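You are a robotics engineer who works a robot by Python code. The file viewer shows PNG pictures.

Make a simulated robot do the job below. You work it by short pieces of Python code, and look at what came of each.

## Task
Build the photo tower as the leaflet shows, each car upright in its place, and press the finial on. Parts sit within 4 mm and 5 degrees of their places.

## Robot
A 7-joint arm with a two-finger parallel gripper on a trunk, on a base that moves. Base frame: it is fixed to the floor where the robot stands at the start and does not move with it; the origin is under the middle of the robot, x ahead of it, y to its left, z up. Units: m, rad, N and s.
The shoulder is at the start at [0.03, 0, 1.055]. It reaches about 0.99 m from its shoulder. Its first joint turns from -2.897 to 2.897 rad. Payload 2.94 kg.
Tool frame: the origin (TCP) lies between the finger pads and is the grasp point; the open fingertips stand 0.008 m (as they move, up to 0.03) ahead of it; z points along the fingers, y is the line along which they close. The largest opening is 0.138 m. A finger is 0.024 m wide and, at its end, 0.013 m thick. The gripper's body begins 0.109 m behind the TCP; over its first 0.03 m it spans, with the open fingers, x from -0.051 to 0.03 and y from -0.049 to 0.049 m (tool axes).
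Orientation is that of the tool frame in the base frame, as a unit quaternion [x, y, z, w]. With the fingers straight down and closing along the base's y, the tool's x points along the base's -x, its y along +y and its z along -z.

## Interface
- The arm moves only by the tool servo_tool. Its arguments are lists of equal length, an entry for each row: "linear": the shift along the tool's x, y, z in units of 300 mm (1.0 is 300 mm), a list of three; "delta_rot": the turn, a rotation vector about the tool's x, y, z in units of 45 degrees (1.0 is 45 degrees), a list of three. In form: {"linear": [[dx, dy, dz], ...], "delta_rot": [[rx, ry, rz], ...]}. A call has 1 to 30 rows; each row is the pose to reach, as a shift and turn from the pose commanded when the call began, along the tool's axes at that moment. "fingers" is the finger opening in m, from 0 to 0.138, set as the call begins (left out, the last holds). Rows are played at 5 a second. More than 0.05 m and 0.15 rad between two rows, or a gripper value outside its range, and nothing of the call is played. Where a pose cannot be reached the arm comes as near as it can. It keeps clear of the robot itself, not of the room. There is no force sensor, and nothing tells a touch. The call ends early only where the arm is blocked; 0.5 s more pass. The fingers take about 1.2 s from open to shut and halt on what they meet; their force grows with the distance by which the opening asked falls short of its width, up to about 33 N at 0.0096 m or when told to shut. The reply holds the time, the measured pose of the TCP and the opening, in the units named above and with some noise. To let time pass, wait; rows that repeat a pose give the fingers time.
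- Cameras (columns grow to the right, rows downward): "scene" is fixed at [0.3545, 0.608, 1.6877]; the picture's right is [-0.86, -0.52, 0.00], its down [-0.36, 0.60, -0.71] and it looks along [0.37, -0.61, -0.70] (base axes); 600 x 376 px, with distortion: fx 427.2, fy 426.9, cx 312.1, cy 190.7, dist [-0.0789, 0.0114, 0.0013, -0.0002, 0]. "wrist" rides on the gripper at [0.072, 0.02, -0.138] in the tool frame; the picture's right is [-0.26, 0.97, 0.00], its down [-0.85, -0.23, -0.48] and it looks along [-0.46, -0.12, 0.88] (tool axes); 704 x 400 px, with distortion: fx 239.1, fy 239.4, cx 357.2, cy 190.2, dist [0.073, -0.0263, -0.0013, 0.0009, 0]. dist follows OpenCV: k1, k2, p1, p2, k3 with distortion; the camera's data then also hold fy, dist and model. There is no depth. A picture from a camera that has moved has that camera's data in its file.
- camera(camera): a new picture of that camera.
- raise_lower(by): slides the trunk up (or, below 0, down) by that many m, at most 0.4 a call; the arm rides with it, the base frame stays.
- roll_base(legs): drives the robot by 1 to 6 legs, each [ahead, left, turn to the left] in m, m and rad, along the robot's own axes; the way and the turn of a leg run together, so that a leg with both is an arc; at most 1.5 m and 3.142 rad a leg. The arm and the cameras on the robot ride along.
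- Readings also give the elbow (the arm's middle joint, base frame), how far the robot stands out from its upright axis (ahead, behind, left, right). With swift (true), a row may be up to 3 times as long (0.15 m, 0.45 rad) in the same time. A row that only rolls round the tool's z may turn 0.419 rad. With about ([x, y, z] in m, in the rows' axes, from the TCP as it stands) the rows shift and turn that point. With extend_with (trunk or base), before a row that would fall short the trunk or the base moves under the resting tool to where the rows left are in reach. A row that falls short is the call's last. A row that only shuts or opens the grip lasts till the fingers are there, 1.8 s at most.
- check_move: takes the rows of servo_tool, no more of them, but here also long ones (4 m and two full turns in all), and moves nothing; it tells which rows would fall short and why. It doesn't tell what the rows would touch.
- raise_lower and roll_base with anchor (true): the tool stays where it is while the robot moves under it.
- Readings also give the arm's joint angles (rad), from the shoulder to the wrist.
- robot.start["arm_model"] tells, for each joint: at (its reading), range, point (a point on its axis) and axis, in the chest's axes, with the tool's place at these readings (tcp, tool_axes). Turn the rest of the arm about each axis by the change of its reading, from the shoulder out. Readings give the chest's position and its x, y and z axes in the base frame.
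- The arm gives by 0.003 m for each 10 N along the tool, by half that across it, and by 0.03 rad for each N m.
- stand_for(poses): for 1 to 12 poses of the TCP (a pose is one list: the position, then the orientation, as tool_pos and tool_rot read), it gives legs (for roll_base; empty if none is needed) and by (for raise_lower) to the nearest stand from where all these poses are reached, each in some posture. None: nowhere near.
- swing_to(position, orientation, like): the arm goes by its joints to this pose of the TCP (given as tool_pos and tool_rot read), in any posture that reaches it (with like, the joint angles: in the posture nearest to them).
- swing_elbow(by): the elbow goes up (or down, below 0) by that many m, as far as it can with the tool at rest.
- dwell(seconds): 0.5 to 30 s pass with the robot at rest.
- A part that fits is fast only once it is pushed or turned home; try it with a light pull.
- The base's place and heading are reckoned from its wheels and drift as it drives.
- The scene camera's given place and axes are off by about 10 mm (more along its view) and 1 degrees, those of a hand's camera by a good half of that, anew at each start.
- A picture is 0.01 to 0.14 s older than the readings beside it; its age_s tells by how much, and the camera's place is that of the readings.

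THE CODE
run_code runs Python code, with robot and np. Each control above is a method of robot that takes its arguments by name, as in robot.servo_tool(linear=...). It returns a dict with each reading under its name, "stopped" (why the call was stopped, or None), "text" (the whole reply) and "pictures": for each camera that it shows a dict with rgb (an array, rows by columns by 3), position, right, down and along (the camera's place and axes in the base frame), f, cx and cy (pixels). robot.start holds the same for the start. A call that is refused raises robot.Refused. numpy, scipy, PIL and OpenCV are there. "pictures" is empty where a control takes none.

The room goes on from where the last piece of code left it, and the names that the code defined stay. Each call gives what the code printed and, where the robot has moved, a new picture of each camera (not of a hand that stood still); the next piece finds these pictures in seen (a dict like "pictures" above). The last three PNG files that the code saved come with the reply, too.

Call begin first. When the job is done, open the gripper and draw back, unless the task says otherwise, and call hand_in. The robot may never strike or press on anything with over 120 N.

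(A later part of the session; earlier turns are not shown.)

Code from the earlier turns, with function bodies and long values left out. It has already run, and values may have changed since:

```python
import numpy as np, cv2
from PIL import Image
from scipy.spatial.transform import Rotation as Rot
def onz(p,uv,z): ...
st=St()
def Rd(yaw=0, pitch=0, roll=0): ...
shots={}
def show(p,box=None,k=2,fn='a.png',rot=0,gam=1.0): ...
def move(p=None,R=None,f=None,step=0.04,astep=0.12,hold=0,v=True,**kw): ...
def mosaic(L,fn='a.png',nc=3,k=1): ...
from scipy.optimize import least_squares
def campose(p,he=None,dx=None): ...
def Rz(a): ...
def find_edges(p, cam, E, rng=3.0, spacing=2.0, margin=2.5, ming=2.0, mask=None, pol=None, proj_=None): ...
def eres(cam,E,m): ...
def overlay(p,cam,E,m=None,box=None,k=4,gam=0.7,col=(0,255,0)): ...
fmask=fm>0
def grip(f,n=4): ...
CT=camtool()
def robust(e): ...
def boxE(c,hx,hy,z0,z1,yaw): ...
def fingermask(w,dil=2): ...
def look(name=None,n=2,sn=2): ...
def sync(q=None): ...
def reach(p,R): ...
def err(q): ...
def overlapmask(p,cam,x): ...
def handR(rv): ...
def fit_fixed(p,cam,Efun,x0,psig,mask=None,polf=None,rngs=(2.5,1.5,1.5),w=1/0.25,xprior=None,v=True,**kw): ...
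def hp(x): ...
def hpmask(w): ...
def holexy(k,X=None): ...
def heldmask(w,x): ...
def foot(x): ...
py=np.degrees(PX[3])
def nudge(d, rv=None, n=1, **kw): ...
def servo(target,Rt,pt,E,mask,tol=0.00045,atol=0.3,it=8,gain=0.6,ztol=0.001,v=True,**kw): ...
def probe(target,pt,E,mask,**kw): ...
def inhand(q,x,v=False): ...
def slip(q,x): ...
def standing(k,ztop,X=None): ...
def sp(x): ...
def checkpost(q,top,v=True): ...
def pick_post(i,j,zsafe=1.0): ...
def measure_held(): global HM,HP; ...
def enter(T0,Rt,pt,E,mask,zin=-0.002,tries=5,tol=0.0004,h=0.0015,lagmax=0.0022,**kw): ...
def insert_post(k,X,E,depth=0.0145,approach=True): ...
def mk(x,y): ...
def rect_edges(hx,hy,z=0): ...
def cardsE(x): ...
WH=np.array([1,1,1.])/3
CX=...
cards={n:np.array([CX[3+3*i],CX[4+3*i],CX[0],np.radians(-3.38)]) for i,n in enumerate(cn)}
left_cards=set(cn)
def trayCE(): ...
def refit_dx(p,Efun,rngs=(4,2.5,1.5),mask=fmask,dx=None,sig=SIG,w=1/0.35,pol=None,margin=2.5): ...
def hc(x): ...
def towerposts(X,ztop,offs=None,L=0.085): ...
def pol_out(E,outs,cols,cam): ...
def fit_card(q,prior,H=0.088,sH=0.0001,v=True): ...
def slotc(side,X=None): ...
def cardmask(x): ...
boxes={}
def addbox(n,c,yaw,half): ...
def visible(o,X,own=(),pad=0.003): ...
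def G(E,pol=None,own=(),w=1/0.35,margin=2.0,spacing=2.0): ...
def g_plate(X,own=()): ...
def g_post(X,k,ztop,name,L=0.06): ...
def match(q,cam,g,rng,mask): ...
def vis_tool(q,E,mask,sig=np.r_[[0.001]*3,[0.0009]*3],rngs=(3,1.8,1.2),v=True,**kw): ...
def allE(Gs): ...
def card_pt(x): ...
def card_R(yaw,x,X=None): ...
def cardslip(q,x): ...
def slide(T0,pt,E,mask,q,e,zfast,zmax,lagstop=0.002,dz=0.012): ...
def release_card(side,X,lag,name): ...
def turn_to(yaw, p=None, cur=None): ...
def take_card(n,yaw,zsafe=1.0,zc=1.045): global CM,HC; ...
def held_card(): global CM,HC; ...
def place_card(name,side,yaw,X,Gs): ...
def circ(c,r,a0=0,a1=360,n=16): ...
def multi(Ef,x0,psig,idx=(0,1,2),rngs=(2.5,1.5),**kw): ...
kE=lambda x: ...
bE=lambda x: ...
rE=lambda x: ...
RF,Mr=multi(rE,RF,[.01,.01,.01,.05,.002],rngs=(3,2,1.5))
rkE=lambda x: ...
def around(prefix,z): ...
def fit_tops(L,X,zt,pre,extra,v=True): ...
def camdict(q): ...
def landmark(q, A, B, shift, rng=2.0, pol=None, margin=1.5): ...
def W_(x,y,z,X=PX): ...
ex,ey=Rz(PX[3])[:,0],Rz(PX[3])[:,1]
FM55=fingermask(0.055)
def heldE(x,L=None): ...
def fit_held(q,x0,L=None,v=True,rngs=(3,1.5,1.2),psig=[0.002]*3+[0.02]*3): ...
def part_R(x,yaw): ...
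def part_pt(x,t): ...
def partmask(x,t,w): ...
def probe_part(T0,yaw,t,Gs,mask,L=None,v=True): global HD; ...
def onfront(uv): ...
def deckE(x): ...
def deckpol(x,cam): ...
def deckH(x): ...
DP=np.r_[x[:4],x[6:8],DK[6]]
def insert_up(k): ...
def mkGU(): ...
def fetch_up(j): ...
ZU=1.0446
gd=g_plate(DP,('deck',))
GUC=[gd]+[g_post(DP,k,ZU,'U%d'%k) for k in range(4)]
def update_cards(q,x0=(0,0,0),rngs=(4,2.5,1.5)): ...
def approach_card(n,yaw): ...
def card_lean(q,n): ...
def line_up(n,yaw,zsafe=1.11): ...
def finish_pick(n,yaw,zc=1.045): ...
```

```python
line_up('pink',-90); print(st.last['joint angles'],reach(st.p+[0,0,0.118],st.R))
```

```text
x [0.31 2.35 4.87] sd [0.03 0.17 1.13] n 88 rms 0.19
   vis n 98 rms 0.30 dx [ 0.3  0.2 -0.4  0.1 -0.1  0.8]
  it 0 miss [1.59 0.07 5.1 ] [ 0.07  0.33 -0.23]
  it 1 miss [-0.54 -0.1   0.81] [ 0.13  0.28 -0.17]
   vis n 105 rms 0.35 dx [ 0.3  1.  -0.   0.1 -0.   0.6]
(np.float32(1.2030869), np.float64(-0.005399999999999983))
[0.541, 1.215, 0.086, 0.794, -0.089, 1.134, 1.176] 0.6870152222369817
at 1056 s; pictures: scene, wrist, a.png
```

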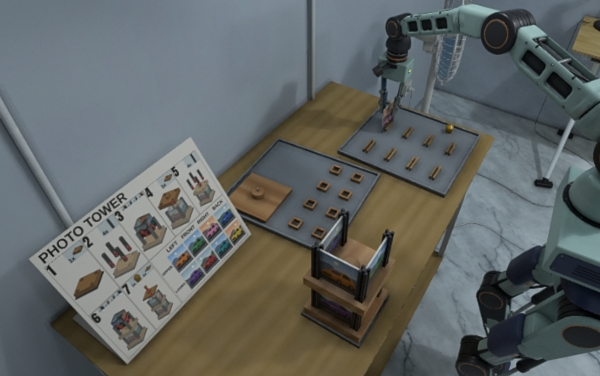

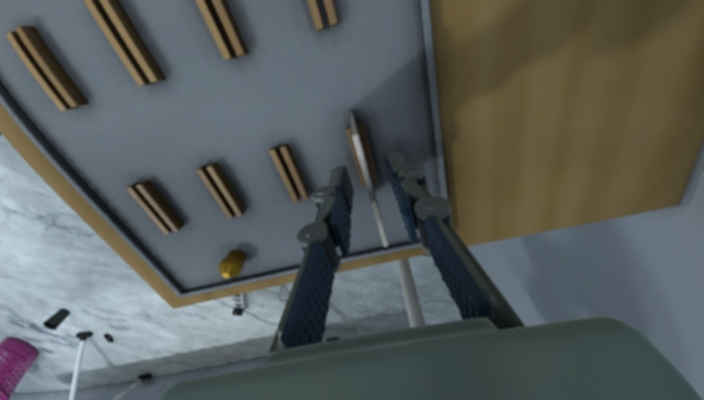

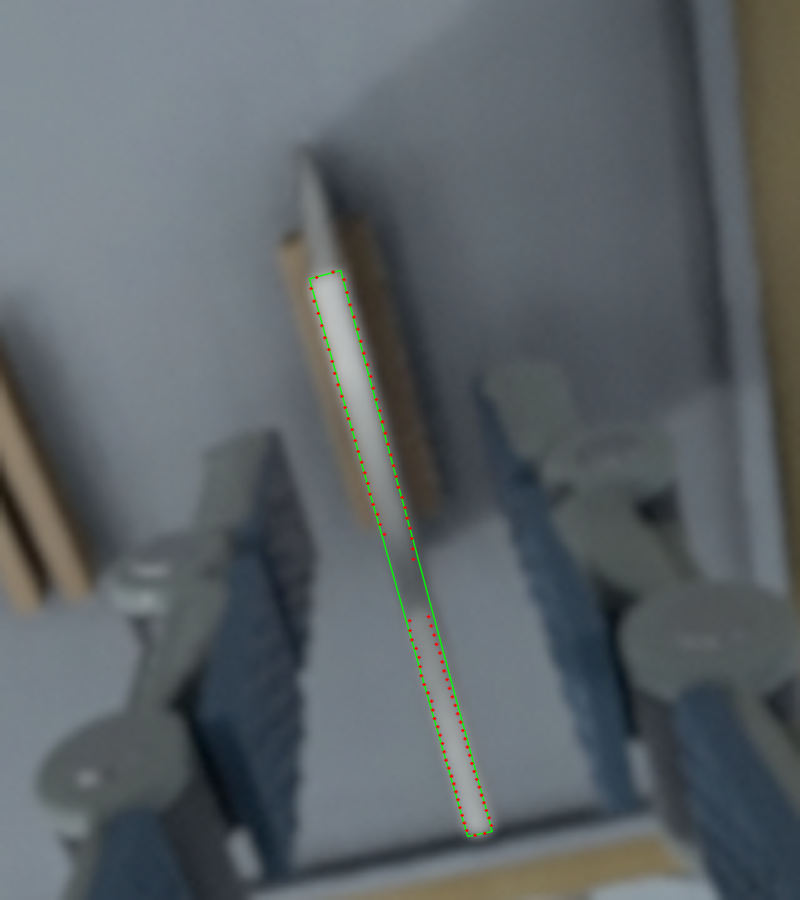

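```python
finish_pick('pink',-90)
turn_to(0,[0.54,-0.17,1.045]); held_card()
q=place_card('pink','right',0,DP,GUC)
```

```text
vis n 105 rms 0.35 dx [ 0.3  1.  -0.   0.1 -0.   0.5]
lean 1.2628403 -0.005199999999999982
   vis n 104 rms 0.37 dx [ 0.3  1.  -0.   0.1 -0.   0.5]
  it 0 miss [ 4.38  2.36 -3.56] [-0.09  0.01  0.08]
  it 1 miss [ 0.09 -0.05  0.58] [-0.09 -0.07  0.08]
prior [0.0479 0.3    0.5817 0.     1.4119 0.    ]
x [-0.19 -0.05  1.    4.25 -2.37  8.82 95.81] sd [0.12 0.03 0.25 1.19 2.29 0.66 1.73] n 160 rms 0.43
[60 27 36 23  4  7  3]
HC [-0.0705 -0.0484  0.996   4.2547 -0.7119  6.6164 88.    ]
   vis [(14, 0.52), (8, 0.28), (27, 0.35), (10, 0.28), (0, 0)] dx [ 0.2 -0.2 -1.3  0.6  0.  -0.7]
  it 0 miss [-0.82  0.88  9.85] [-0.07 -0.15 -0.41]
  it 1 miss [-0.77 -1.1  -1.  ] [-0.31  0.25  0.11]
  it 2 miss [-0.32 -0.07 -1.06] [0.31 0.1  0.16]
  it 3 miss [-0.08 -0.7   0.08] [-0.07 -0.17  0.12]
  it 4 miss [-0.58  0.15  1.17] [-0.09 -0.19  0.14]
  it 5 miss [-0.52  0.12 -0.22] [-0.11 -0.2   0.16]
  it 6 miss [-0.05 -0.86 -0.02] [-0.08 -0.17  0.08]
  it 7 miss [ 0.38  0.61 -0.05] [-0.15 -0.17  0.13]
  it 8 miss [-0.55 -0.03 -0.17] [-0.05 -0.16  0.1 ]
  at [-0.49  0.07  2.59] lag [-0.21  0.18 -0.24] [-0.06  0.01  0.02] w 0.0043
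  at [-0.68  0.02  0.6 ] lag [-0.85  0.15 -0.23] [-0.05 -0.12 -0.07] w 0.0043
  at [ 0.38  0.54 -0.38] lag [0.04 0.66 0.79] [-0.04 -0.02  0.  ] w 0.0043
  at [-0.39 -0.36 -1.93] lag [-0.57  0.01  1.25] [-0.03 -0.03 -0.03] w 0.0043
  at [ 1.   -0.64 -3.85] lag [ 0.63 -0.4   1.32] [-0.06 -0.03 -0.05] w 0.0043
  at [-0.25 -0.34 -6.14] lag [-0.15 -0.5   1.03] [-0.01 -0.05  0.02] w 0.0043
  at [ -0.09  -0.1  -21.09] lag [-0.05 -0.31  1.08] [-0.08 -0.    0.03] w 0.0043
  at [  1.02   0.32 -36.8 ] lag [1.17 0.   0.37] [-0.05  0.1  -0.01] w 0.0043
  at [ -0.33   0.24 -51.99] lag [0.12 0.08 0.18] [-0.05 -0.03 -0.03] w 0.0043
  at [ -0.35  -0.63 -66.72] lag [-0.04 -0.63  0.45] [-0.08 -0.01  0.05] w 0.0043
  at [  0.01   0.31 -80.7 ] lag [ 0.21 -0.1   1.47] [-0.01  0.03  0.03] w 0.0043
  at [ -0.11  -0.01 -91.02] lag [ 0.09 -0.18  1.45] [-0.07  0.03 -0.  ] w 0.0043
  at [  0.53   0.12 -93.57] lag [ 0.63 -0.06  0.9 ] [-0.06 -0.    0.01] w 0.0043
  at [ -0.28   0.03 -95.53] lag [ 0.19 -0.13  0.95] [-0.04  0.07 -0.  ] w 0.0043
  at [ -0.08   0.07 -95.83] lag [ 0.24 -0.07  2.64] [-0.04  0.06  0.01] w 0.0043
  at [ -0.05   0.22 -95.93] lag [0.25 0.09 4.54] [-0.02  0.07  0.02] w 0.0043
at 1104 s; pictures: scene, wrist, b.png, a.png
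```

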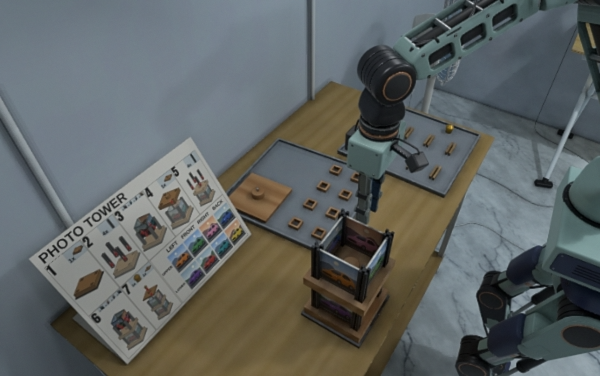

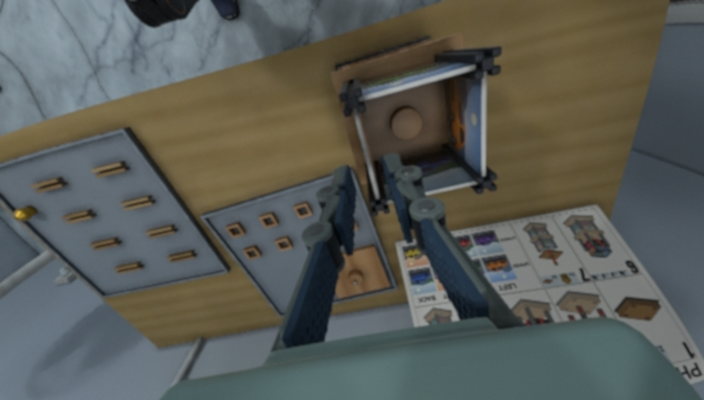

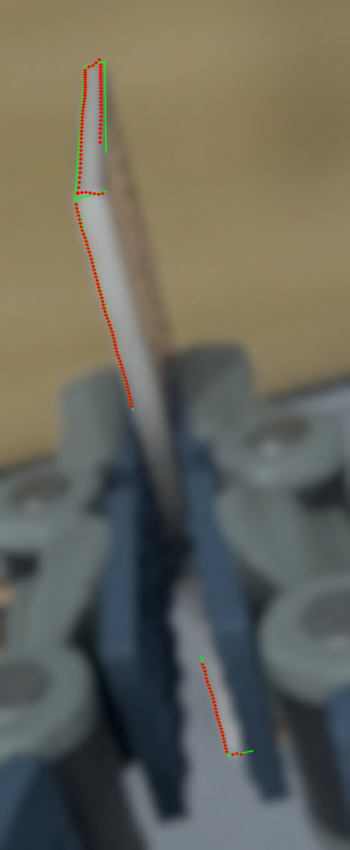

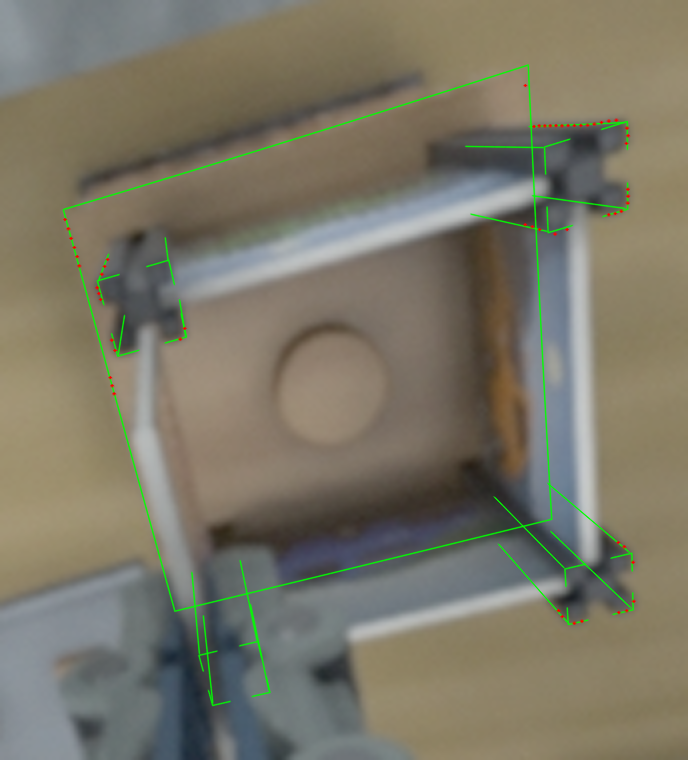

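```python
move([*st.p[:2],1.115],v=False); move([*DP[:2],1.115],Rd(py),f=0.138,v=False); sync()
LU=around('uc',1.10)
RTk=0.0105; TIL=24
KP2=np.array([0,0.0003,0.029-0.0047/np.cos(np.radians(TIL))]); KH=0.0113
Rp=Rd(py,TIL); pp=np.r_[DP[:2],ZU+0.003+RTk+KH]-Rp.apply(KP2); print(pp)
move(pp+[0,0,0.03],Rp,f=0.036,v=False); sync(); move(pp+[0,0,0.01],Rp,v=False); sync(); move(pp,Rp,v=False); q=look('ref_roof',4); print(st.last['joint angles'])
xu,ims=fit_tops(LU+[shots['ref_roof']],DP,ZU,'U',[gd])
# card top heights
sides=['front','left','back','right']
def ctE(x):
    E=[]
    for i,sd in enumerate(sides):
        Rk=Rz(DP[3]+(np.pi/2 if i%2 else 0)); e=rect_edges(0.0019,0.037)[[0,2]]+[x[2*i],0,0]; E.append(e@Rk.T+np.r_[slotc(sd,DP),x[2*i+1]])
    return np.concatenate(E)
x=np.array([0,DP[2]+0.088]*4)
for rng in (3,1.5):
    M_=[find_edges(p,p['cam'],ctE(x),rng=rng,mask=fmask,pol=[WH]*8) for p in LU]
    x=least_squares(lambda z:np.concatenate([robust(eres(p['cam'],ctE(z),m)/0.3) for p,m in zip(LU,M_)]),x,x_scale=0.001).x
print('cards offset, top above deck',np.round((x.reshape(4,2)-[0,DP[2]])*1000,1))
mosaic(ims[:4],nc=2,fn='b.png')
Image.fromarray(overlay(q,q['cam'],np.concatenate([allE(GUC),np.array(boxE(DP[:2],0.07,0.07,ZU+0.003,ZU+0.0135,DP[3]))]),None,box=(200,0,520,240),k=5,gam=0.6)).save('a.png')
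```

```text
[-0.258, 0.572, 0.642, 1.445, -0.351, 1.239, 1.009] [0.3299, -0.1415, 1.4726]
[0.5282 0.1286 1.0912]
[-0.431, 0.398, 0.541, 1.826, -0.745, 0.873, 1.445]
tops [[-0.48, -0.11], [-0.11, 0.76], [0.98, 0.8], [0.64, -0.16]] z 1.0446282379533736 h 0.008484915257532762
[0.1  0.12 0.1  0.11 0.17 0.13 0.17 0.13 0.2  0.02]
[[-0.2 -0.2  0.5 -0.  -0.1  0.1]
 [ 0.1  0.6  0.6 -0.4 -0.7  0. ]
 [ 0.4 -1.3  0.5 -0.   0.1 -0.6]
 [ 1.   0.3  0.9  0.1  0.4 -0.3]
 [-0.8  0.   0.6 -0.3  0.6  0.6]]
cards offset, top above deck [[-0.4 89.5]
 [ 1.1 89.3]
 [ 0.5 89.3]
 [ 0.2 89.6]]
at 1132 s; pictures: scene, wrist, b.png, a.png
```

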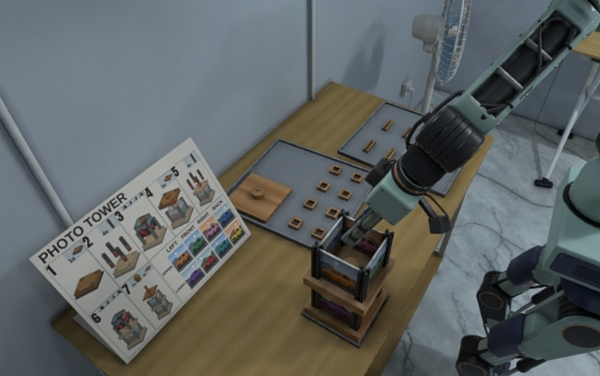

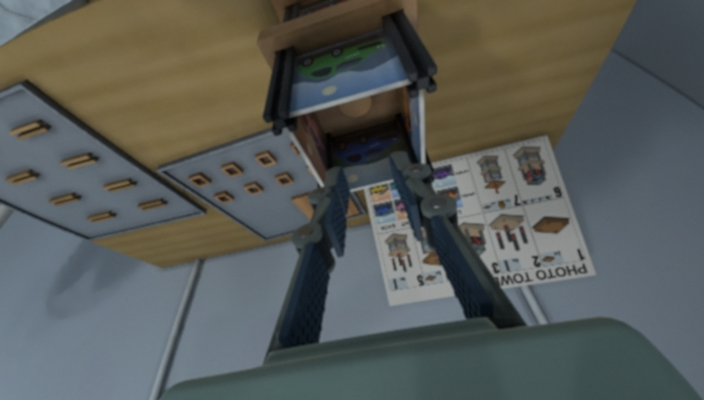

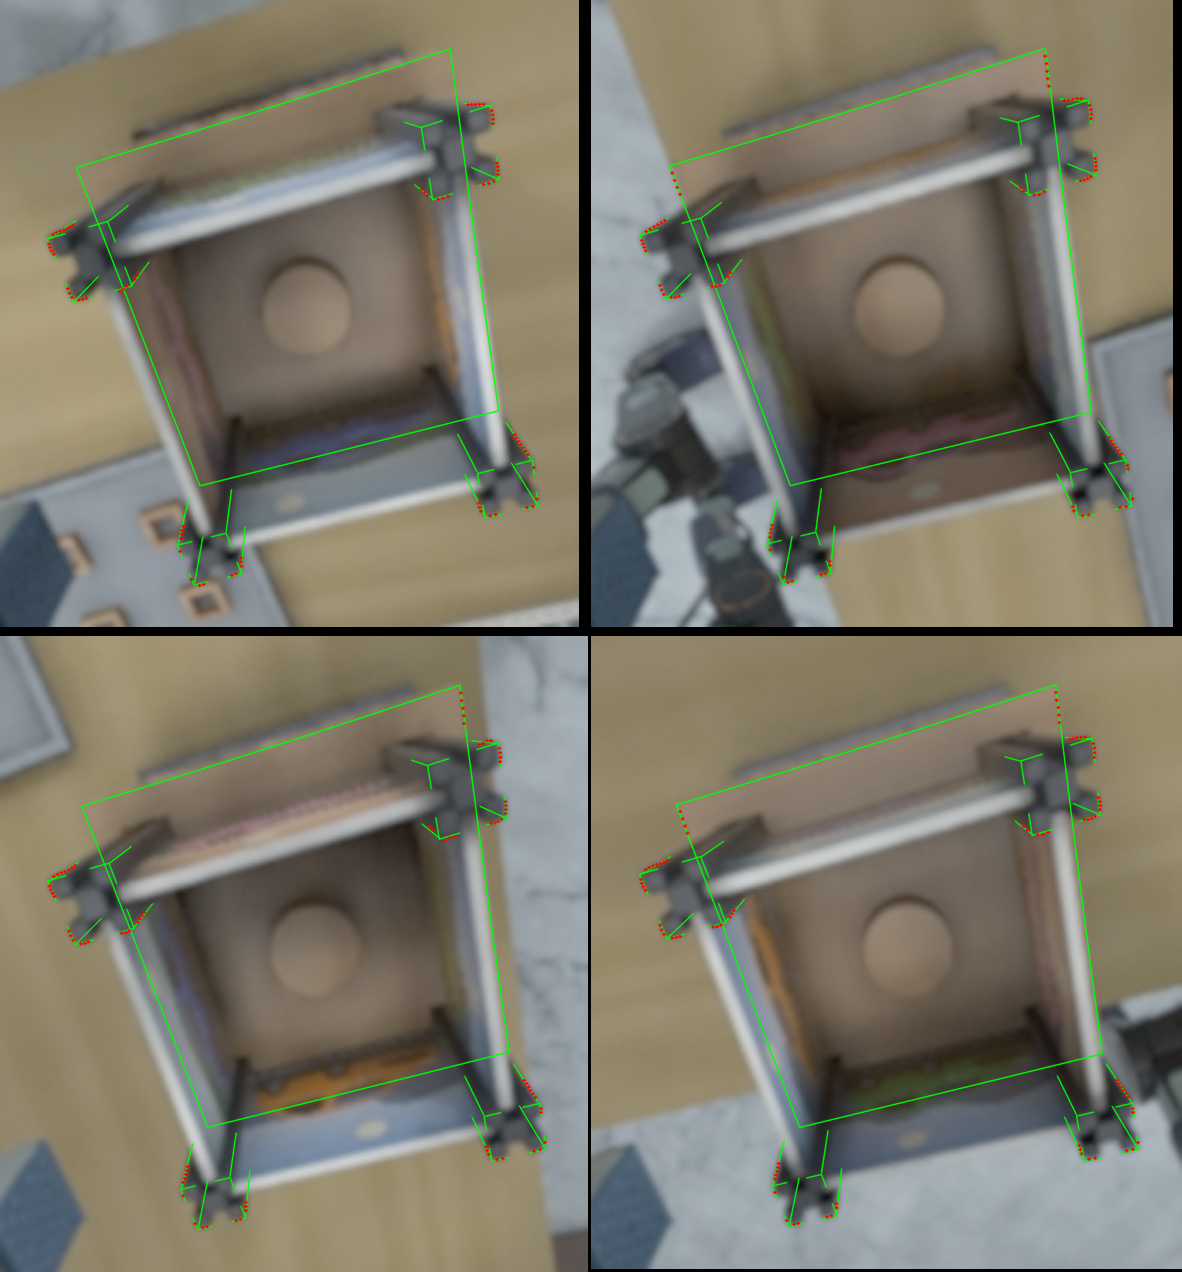

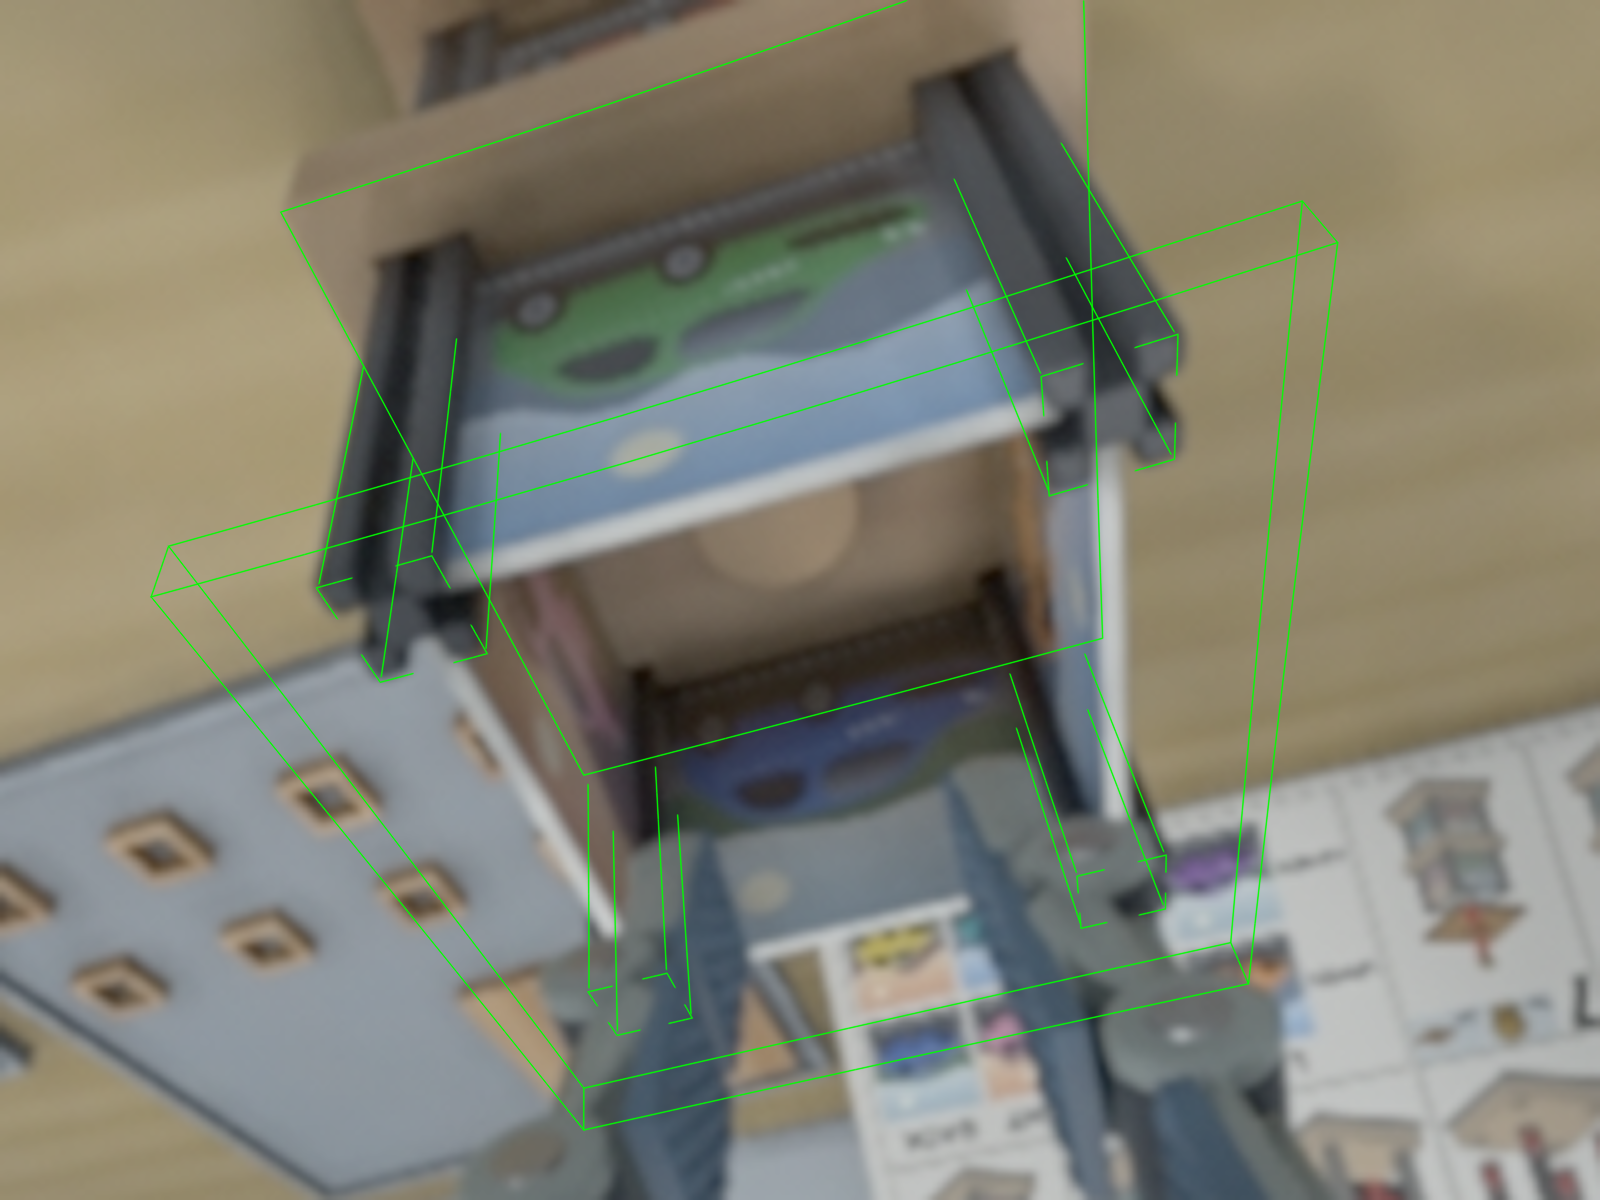

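```python
q=shots['ref_roof']; cd=camdict(q); LM=[]; Wd=lambda x,y,z:W_(x,y,z,DP); zd=DP[2]
LM.append(landmark(q,Wd(-0.0577,0.0582,zd+0.003),Wd(-0.0577,0.0582,zd+0.075),ey))
LM.append(landmark(q,Wd(-0.0577,-0.0579,zd+0.003),Wd(-0.0577,-0.0579,zd+0.075),ey))
LM.append(landmark(q,Wd(-0.0585,0.041,zd),Wd(-0.0585,0.058,zd),ex))
LM.append(landmark(q,Wd(-0.0585,-0.041,zd),Wd(-0.0585,-0.058,zd),ex))
LM.append(landmark(q,Wd(-0.068,0.0699,zd),Wd(-0.042,0.0699,zd),ey))
LM.append(landmark(q,Wd(-0.068,-0.0699,zd),Wd(-0.042,-0.0699,zd),ey))
LM.append(landmark(q,Wd(-0.07,-0.066,zd),Wd(-0.07,0.0,zd),ex))
LM.append(landmark(q,onz(cd,(475,153.5),0.803),onz(cd,(543,137.5),0.803),ex,rng=4))
LM.append(landmark(q,onz(cd,(165,166.5),0.811),onz(cd,(225,146),0.811),ex,rng=2.5))
ALL=tuple(boxes)
GR=[G([l[0]],[l[1]],ALL,w=1/0.3 if i<4 else 1/0.6,margin=1.5,spacing=1.5 if i<7 else 4) for i,l in enumerate(LM)]
c0=q['cam']; q2=dict(q); vis_tool(q2,GR,fingermask(0.036)); print((q2['cam'][0]-c0[0])*1000)
Image.fromarray(overlay(q2,q2['cam'],allE(GR),q2['m'],k=3,gam=0.6)).save('b.png')
Rg=Rd(np.degrees(RF[3]),TIL); KT=RF[:3]+[0,0,KH]; RL=rect_edges(RF[4],RF[4]); RE=RL@Rz(RF[3]).T+RF[:3]
print(reach(KT-Rg.apply(KP2),Rg))
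nudge([0,0,0.03]); move([0.66,-0.08,1.12],Rg,f=0.055,v=False); move([0.80,-0.06,1.0],Rg,v=False); move(KT+[0,0,0.10]-Rg.apply(KP2),Rg,v=False); sync()
move(KT+[0,0,0.035]-Rg.apply(KP2),Rg,v=False)
q,e=servo(KT+[0,0,0.032],Rg,KP2,RE,FM55,tol=0.001,it=3,ztol=0.003,occ=[])
Image.fromarray(overlay(q,q['cam'],RE,q['m'],k=4,gam=0.6)).save('a.png')
```

```text
lm [0.21 0.36] 43 rms 0.04 [-37. -29. -18.]
lm [-0.41 -0.32] 44 rms 0.08 [49. 40. 25.]
lm [-0.59 -0.62] 19 rms 0.13 [-33. -27. -19.]
lm [-0.81 -0.57] 16 rms 0.10 [32. 27. 20.]
lm [ 0.98 -0.78] 24 rms 0.21 [12. 10. 13.]
lm [-0.04  0.19] 31 rms 0.26 [24. 23. 13.]
lm [ 0.36 -0.08] 69 rms 0.52 [-8. -7. -7.]
lm [-5.77 -6.9 ] 68 rms 0.06 [30. 35. 42.]
lm [0.04 1.02] 61 rms 0.10 [29. 33. 38.]
   vis [(29, 0.04), (29, 0.08), (13, 0.13), (11, 0.11), (15, 0.19), (21, 0.28), (40, 0.24), (17, 0.08), (16, 0.12)] dx [-0.9  0.1  0.5 -0.4  0.3  0.3]
[-0.042   0.0535 -0.1083]
0.6890166188269277
   vis n 249 rms 0.12 dx [ 0.5 -0.3  1.1 -0.7  2.2  0.8]
  it 0 miss [ 0.12 -2.67  3.42] [-0.22  0.25  0.06]
  it 1 miss [-0.58  0.47  0.36] [-0.2   0.26  0.07]
at 1139 s; pictures: scene, wrist, b.png, a.png
```

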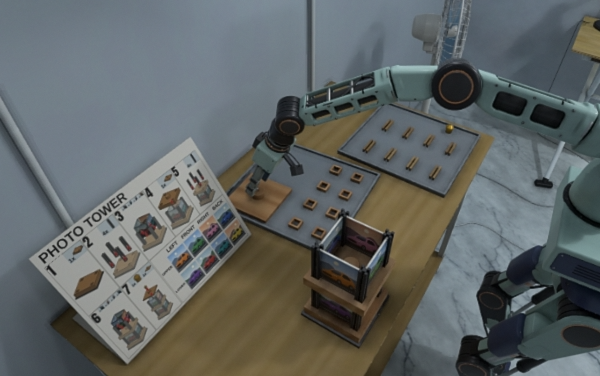

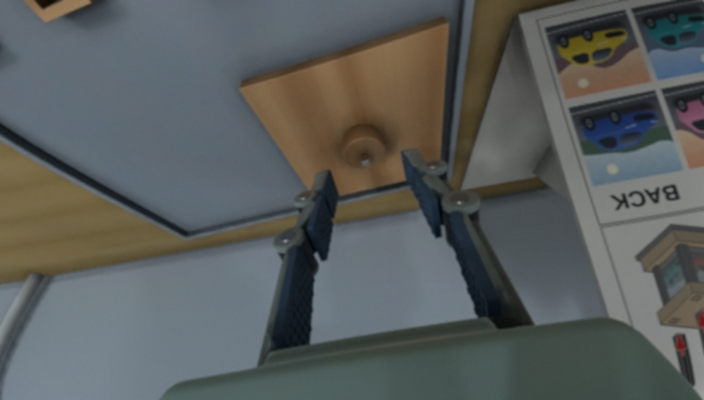

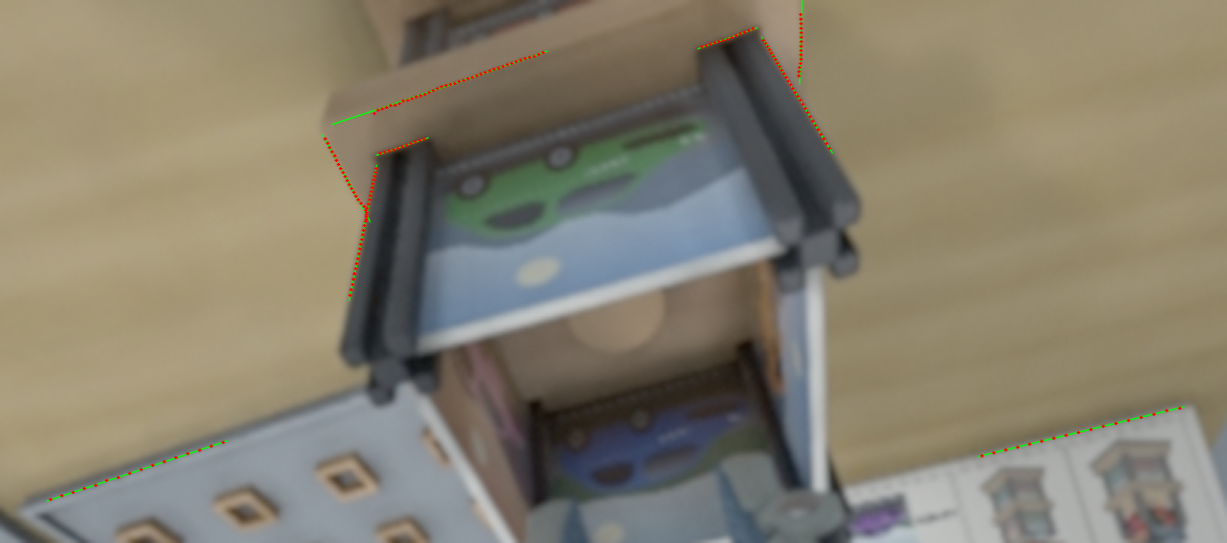

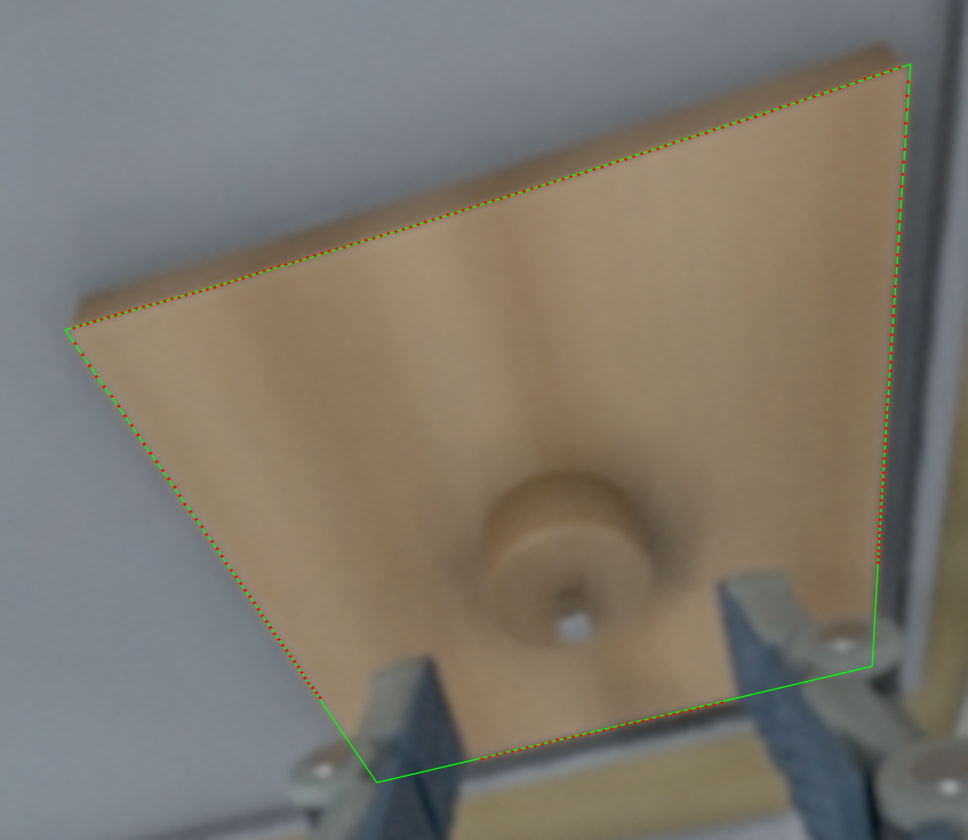

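```python
RF[4]=0.0700; RF[2]=0.8167; KT=RF[:3]+[0,0,KH]; RL=rect_edges(RF[4],RF[4]); RE=RL@Rz(RF[3]).T+RF[:3]
move(KT+[0,0,0.003]-Rg.apply(KP2),Rg,v=False,step=0.01)
q,e=servo(KT,Rg,KP2,RE,FM55,tol=0.0006,it=6,ztol=0.0007,occ=[])
q=look('rg',5); pos,R=vis_tool(q,RE,FM55,occ=[]); show(q,(335,145,405,225),k=12,gam=0.8,fn='b.png')
Rin0=(R.inv()*Rot.from_matrix(Rz(RF[3]))); tin0=R.inv().apply(RF[:3]-pos)
HD0=fit_held(q,np.r_[tin0,0,0,0],RL)
print(grip(0.0,6)); q=look(n=2); HD=fit_held(q,HD0,RL)
nudge([0,0,0.015],step=0.004); q=look(n=2); HD=fit_held(q,HD,RL); print(q['w'],err(q))
Image.fromarray(overlay(q,CT,heldE(HD,RL),q['hm'],k=4,gam=0.6)).save('a.png')
```

```text
vis n 245 rms 0.12 dx [ 1.1 -0.1  0.1 -0.8  2.5  0.8]
  it 0 miss [-0.26  1.1   0.81] [ 0.03 -0.12  0.13]
  it 1 miss [0.48 1.64 0.72] [ 0.02 -0.1   0.13]
  it 2 miss [ 1.52 -0.11  0.73] [ 0.03 -0.11  0.14]
  it 3 miss [-1.04 -0.73  0.12] [ 0.06 -0.11  0.14]
  it 4 miss [-0.12 -0.31 -0.4 ] [-0.07 -0.16  0.11]
   vis n 247 rms 0.11 dx [ 0.3 -0.3  0.4 -0.7  2.8  1.1]
x [ 4.28  0.6  33.9   0.11 -1.58  0.29] sd [0.02 0.04 0.04 1.64 0.48 0.29] n 246 rms 0.10
0.0358
x [ 4.89  0.18 34.05 -0.07 -0.62 -0.09] sd [0.02 0.04 0.04 1.33 0.56 0.27] n 258 rms 0.10
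x [ 4.95  0.16 34.08  0.79  0.16  0.57] sd [0.03 0.04 0.04 1.38 0.68 0.28] n 250 rms 0.15
0.0358 (array([ 0.8, -0.3, -0.5]), array([-0.  , -0.01,  0.01]))
at 1149 s; pictures: scene, wrist, b.png, a.png
```

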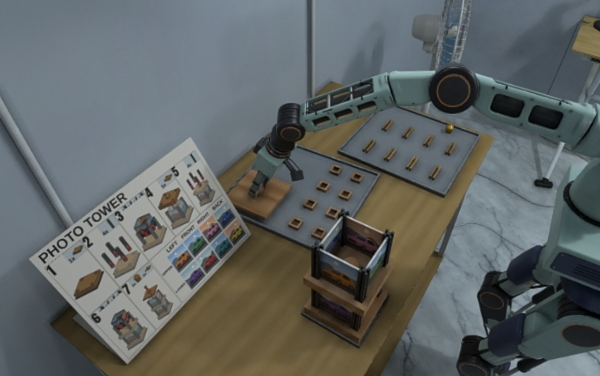

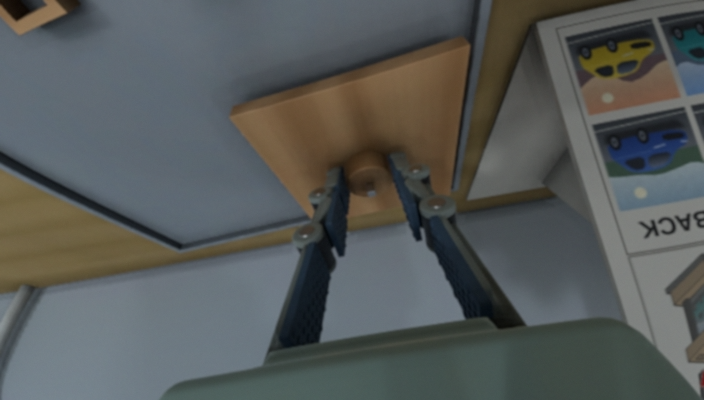

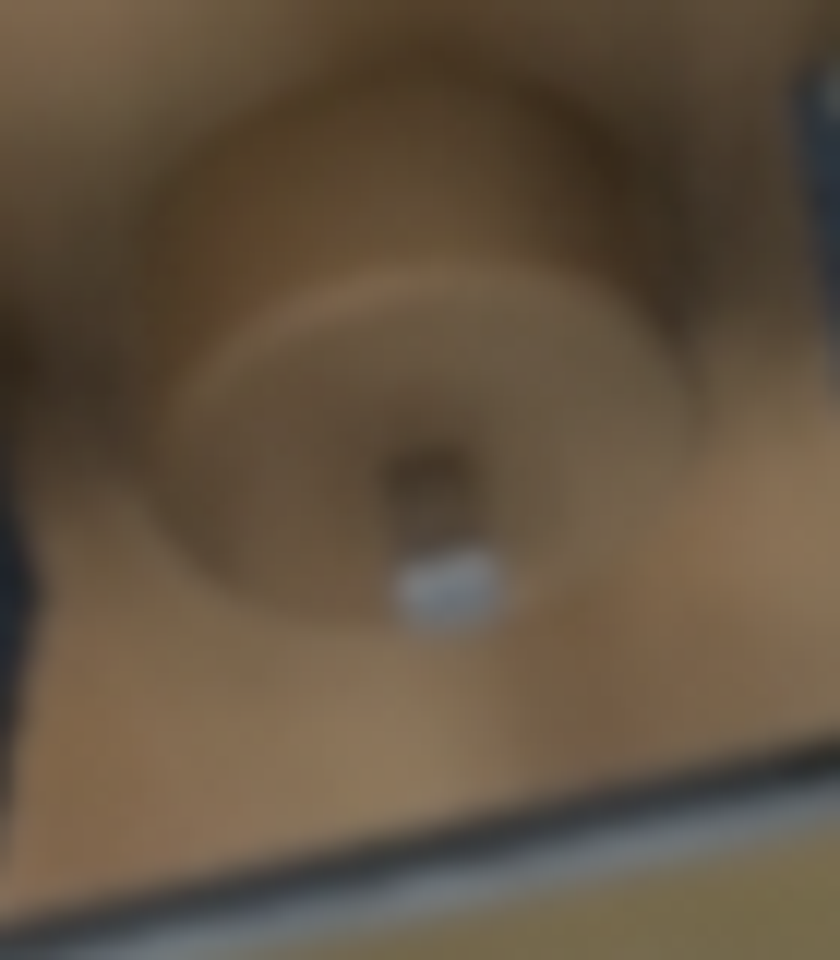

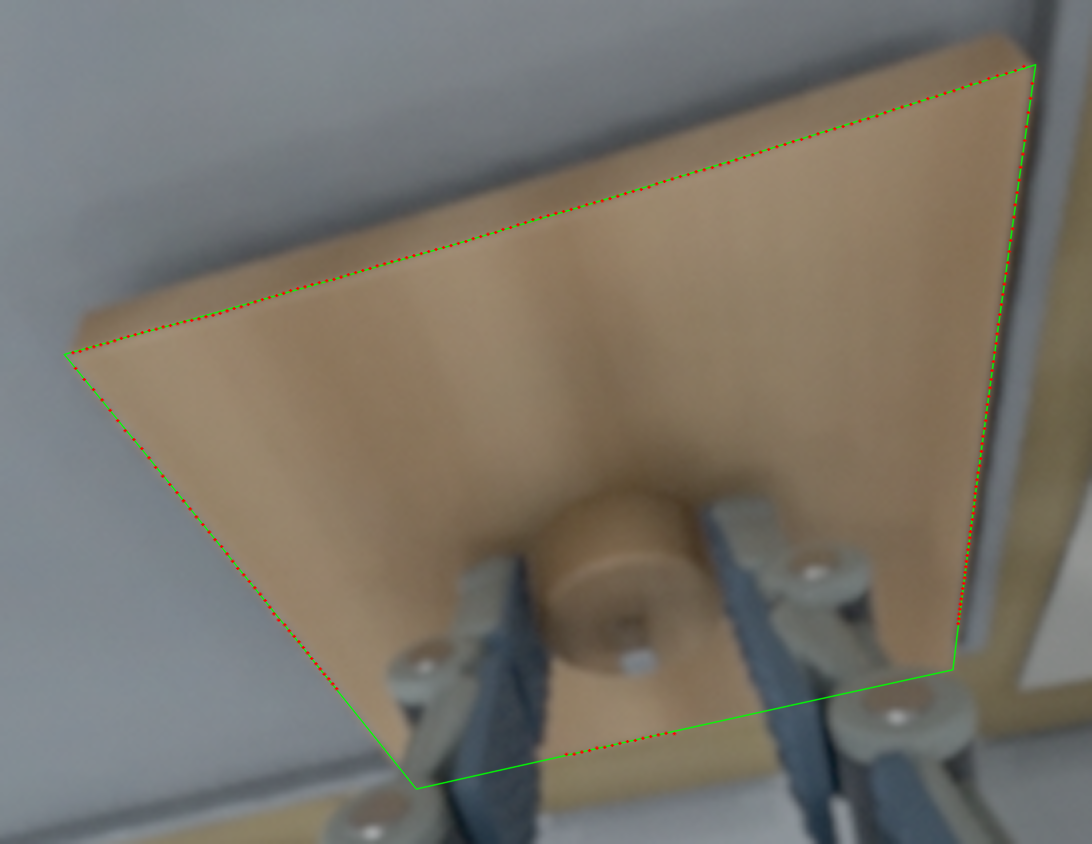

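```python
nudge([-0.02,-0.01,0.06],step=0.015); sync()
T0=np.r_[DP[:2]+[0.00026,0.00032],ZU]; Rt=part_R(HD,DP[3]); pt=part_pt(HD,RTk)
pa=T0+[0,0,0.03]-Rt.apply(pt)
move([0.70,-0.09,pa[2]],Rt,step=0.02,v=False); q=sync(look(n=2)); HD=fit_held(q,HD,RL)
move(pa,Rt,step=0.02,v=False); q=sync(look(n=2)); HD=fit_held(q,HD,RL); DM=partmask(HD,RTk,0.036)
Rt=part_R(HD,DP[3]); pt=part_pt(HD,RTk)
move(T0+[0,0,0.010]-Rt.apply(pt),Rt,step=0.01,v=False)
q,e=servo(T0+[0,0,0.0045],Rt,pt,GR,DM,tol=0.0005,it=6,ztol=0.0015,atol=0.26); HD=fit_held(q,HD,RL)
Image.fromarray(overlay(q,q['cam'],allE(GR),q['m'],box=(200,0,520,200),k=4,gam=0.6)).save('a.png')
Image.fromarray(overlay(q,CT,heldE(HD,RL),q['hm'],k=4,gam=0.6)).save('b.png')
```

```text
x [ 4.96 -0.01 34.34 -0.18  2.34 -0.38] sd [0.02 0.04 0.04 1.39 0.58 0.29] n 258 rms 0.19
x [ 4.64  0.07 34.69  0.57  0.27 -0.59] sd [0.03 0.04 0.05 1.54 0.67 0.3 ] n 253 rms 0.25
   vis [(27, 0.14), (27, 0.19), (12, 0.18), (11, 0.1), (5, 0.44), (20, 0.29), (38, 0.27), (17, 0.11), (16, 0.15)] dx [-0.7  0.3  0.5 -0.6  0.2  1.6]
  it 0 miss [-2.62  0.79  6.67] [-0.23 -0.04  0.02]
  it 1 miss [ 0.18  0.17 -0.69] [-0.22 -0.07  0.08]
x [ 4.64  0.04 34.65  0.58  0.08 -0.45] sd [0.03 0.04 0.05 1.52 0.7  0.3 ] n 250 rms 0.27
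at 1161 s; pictures: scene, wrist, a.png, b.png
```

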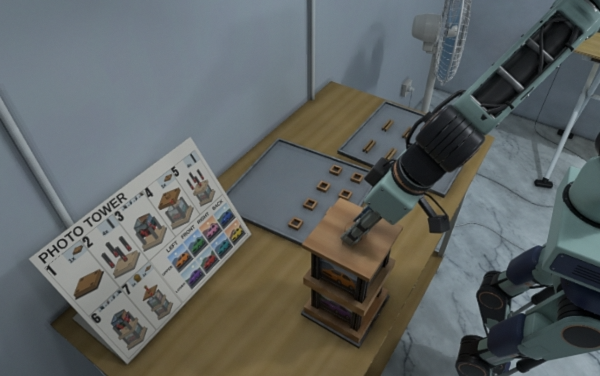

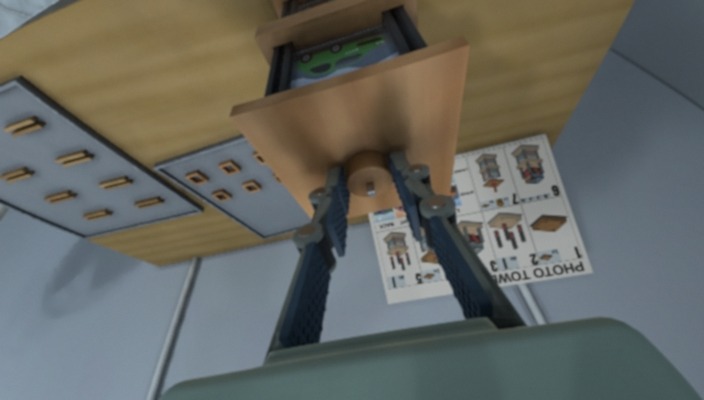

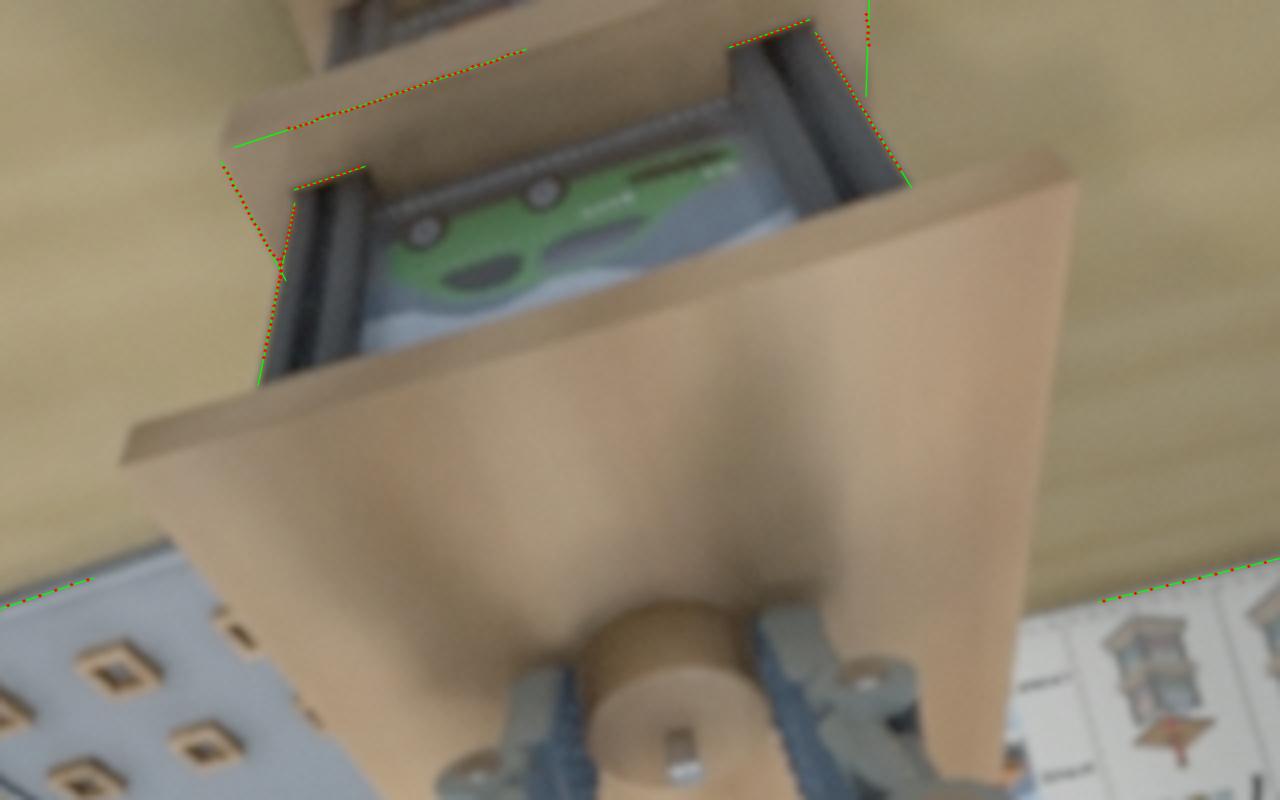

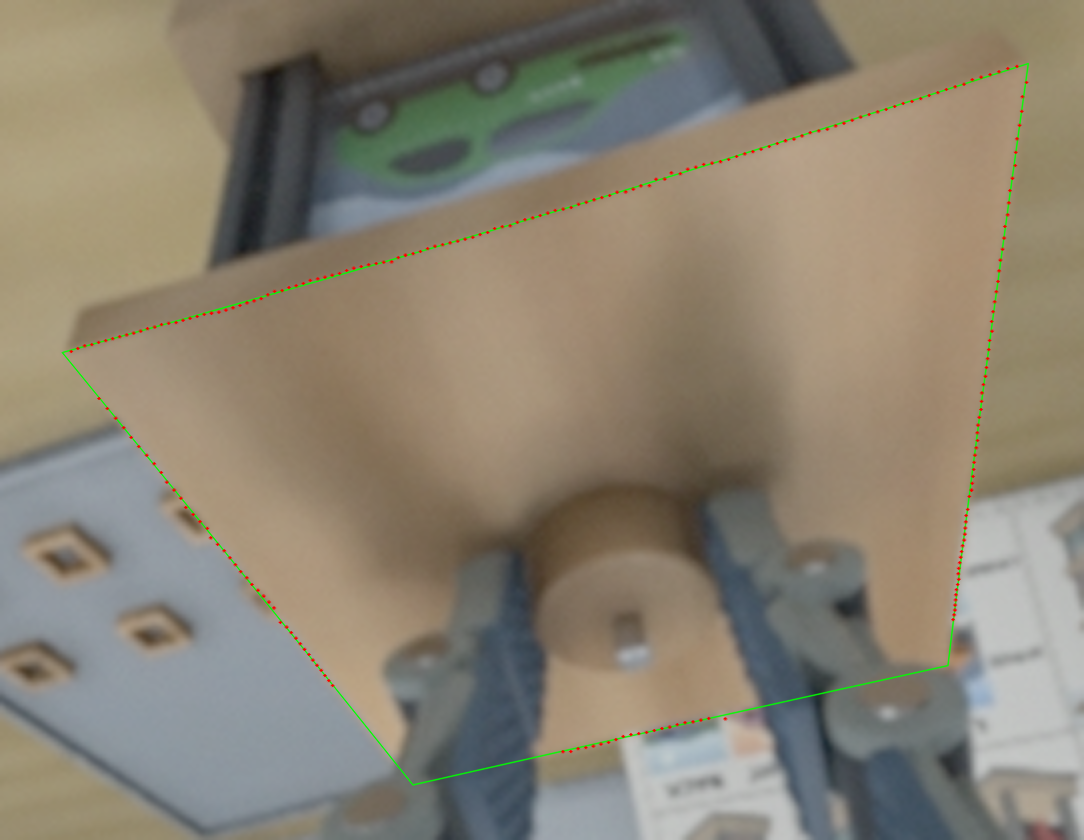

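```python
T0=T0+[0.00025,0,0]
q,e,a,lag=probe_part(T0,DP[3],RTk,GR,DM,RL); st.p,st.R=q['V']
for i in range(10):
    nudge([*(-0.5*e[:2]),-0.0015]); q,e,a,lag=probe_part(T0,DP[3],RTk,GR,DM,RL)
    if lag[2]>0.0025 or np.degrees(np.abs(a[:2]).max())>1.2: break
```

```text
at [-0.03  0.17  3.83] ang [-0.2  -0.07  0.1 ] lag [0.03 0.01 0.01] inhand [ 4.6  0.1 34.7  0.3  0.2 -0.8]
  at [0.09 0.21 2.36] ang [-0.17 -0.1   0.11] lag [ 0.14  0.14 -0.03] inhand [ 4.6  0.  34.6 -0.4 -0.2 -0.6]
  at [ 0.38 -0.61  0.83] ang [-0.16 -0.13  0.08] lag [ 0.44 -0.61 -0.07] inhand [ 4.6  0.1 34.6 -0.  -1.2 -0.6]
  at [-0.15 -0.95 -1.3 ] ang [-0.11 -0.09  0.13] lag [ 0.13 -1.18 -0.69] inhand [ 4.6  0.  34.6 -2.  -0.3 -0.6]
  at [ 0.15  0.46 -2.31] ang [-0.07 -0.08  0.1 ] lag [ 0.35 -0.35 -0.18] inhand [ 4.6  0.  34.6 -0.4  0.3 -0.5]
  at [-0.41  0.32 -3.01] ang [ 0.09 -0.05  0.08] lag [-0.13 -0.32  0.6 ] inhand [ 4.7  0.  34.6 -1.5  2.1 -0.5]
  at [-0.22  0.31 -2.76] ang [ 0.03 -0.06  0.07] lag [-0.18 -0.16  2.34] inhand [ 4.7  0.  34.6 -0.9  2.4 -0.5]
  at [-0.36  0.39 -2.98] ang [ 0.   -0.13  0.03] lag [-0.52  0.04  3.57] inhand [ 4.7  0.  34.6  0.1  3.8 -0.6]
at 1168 s; pictures: scene, wrist
```

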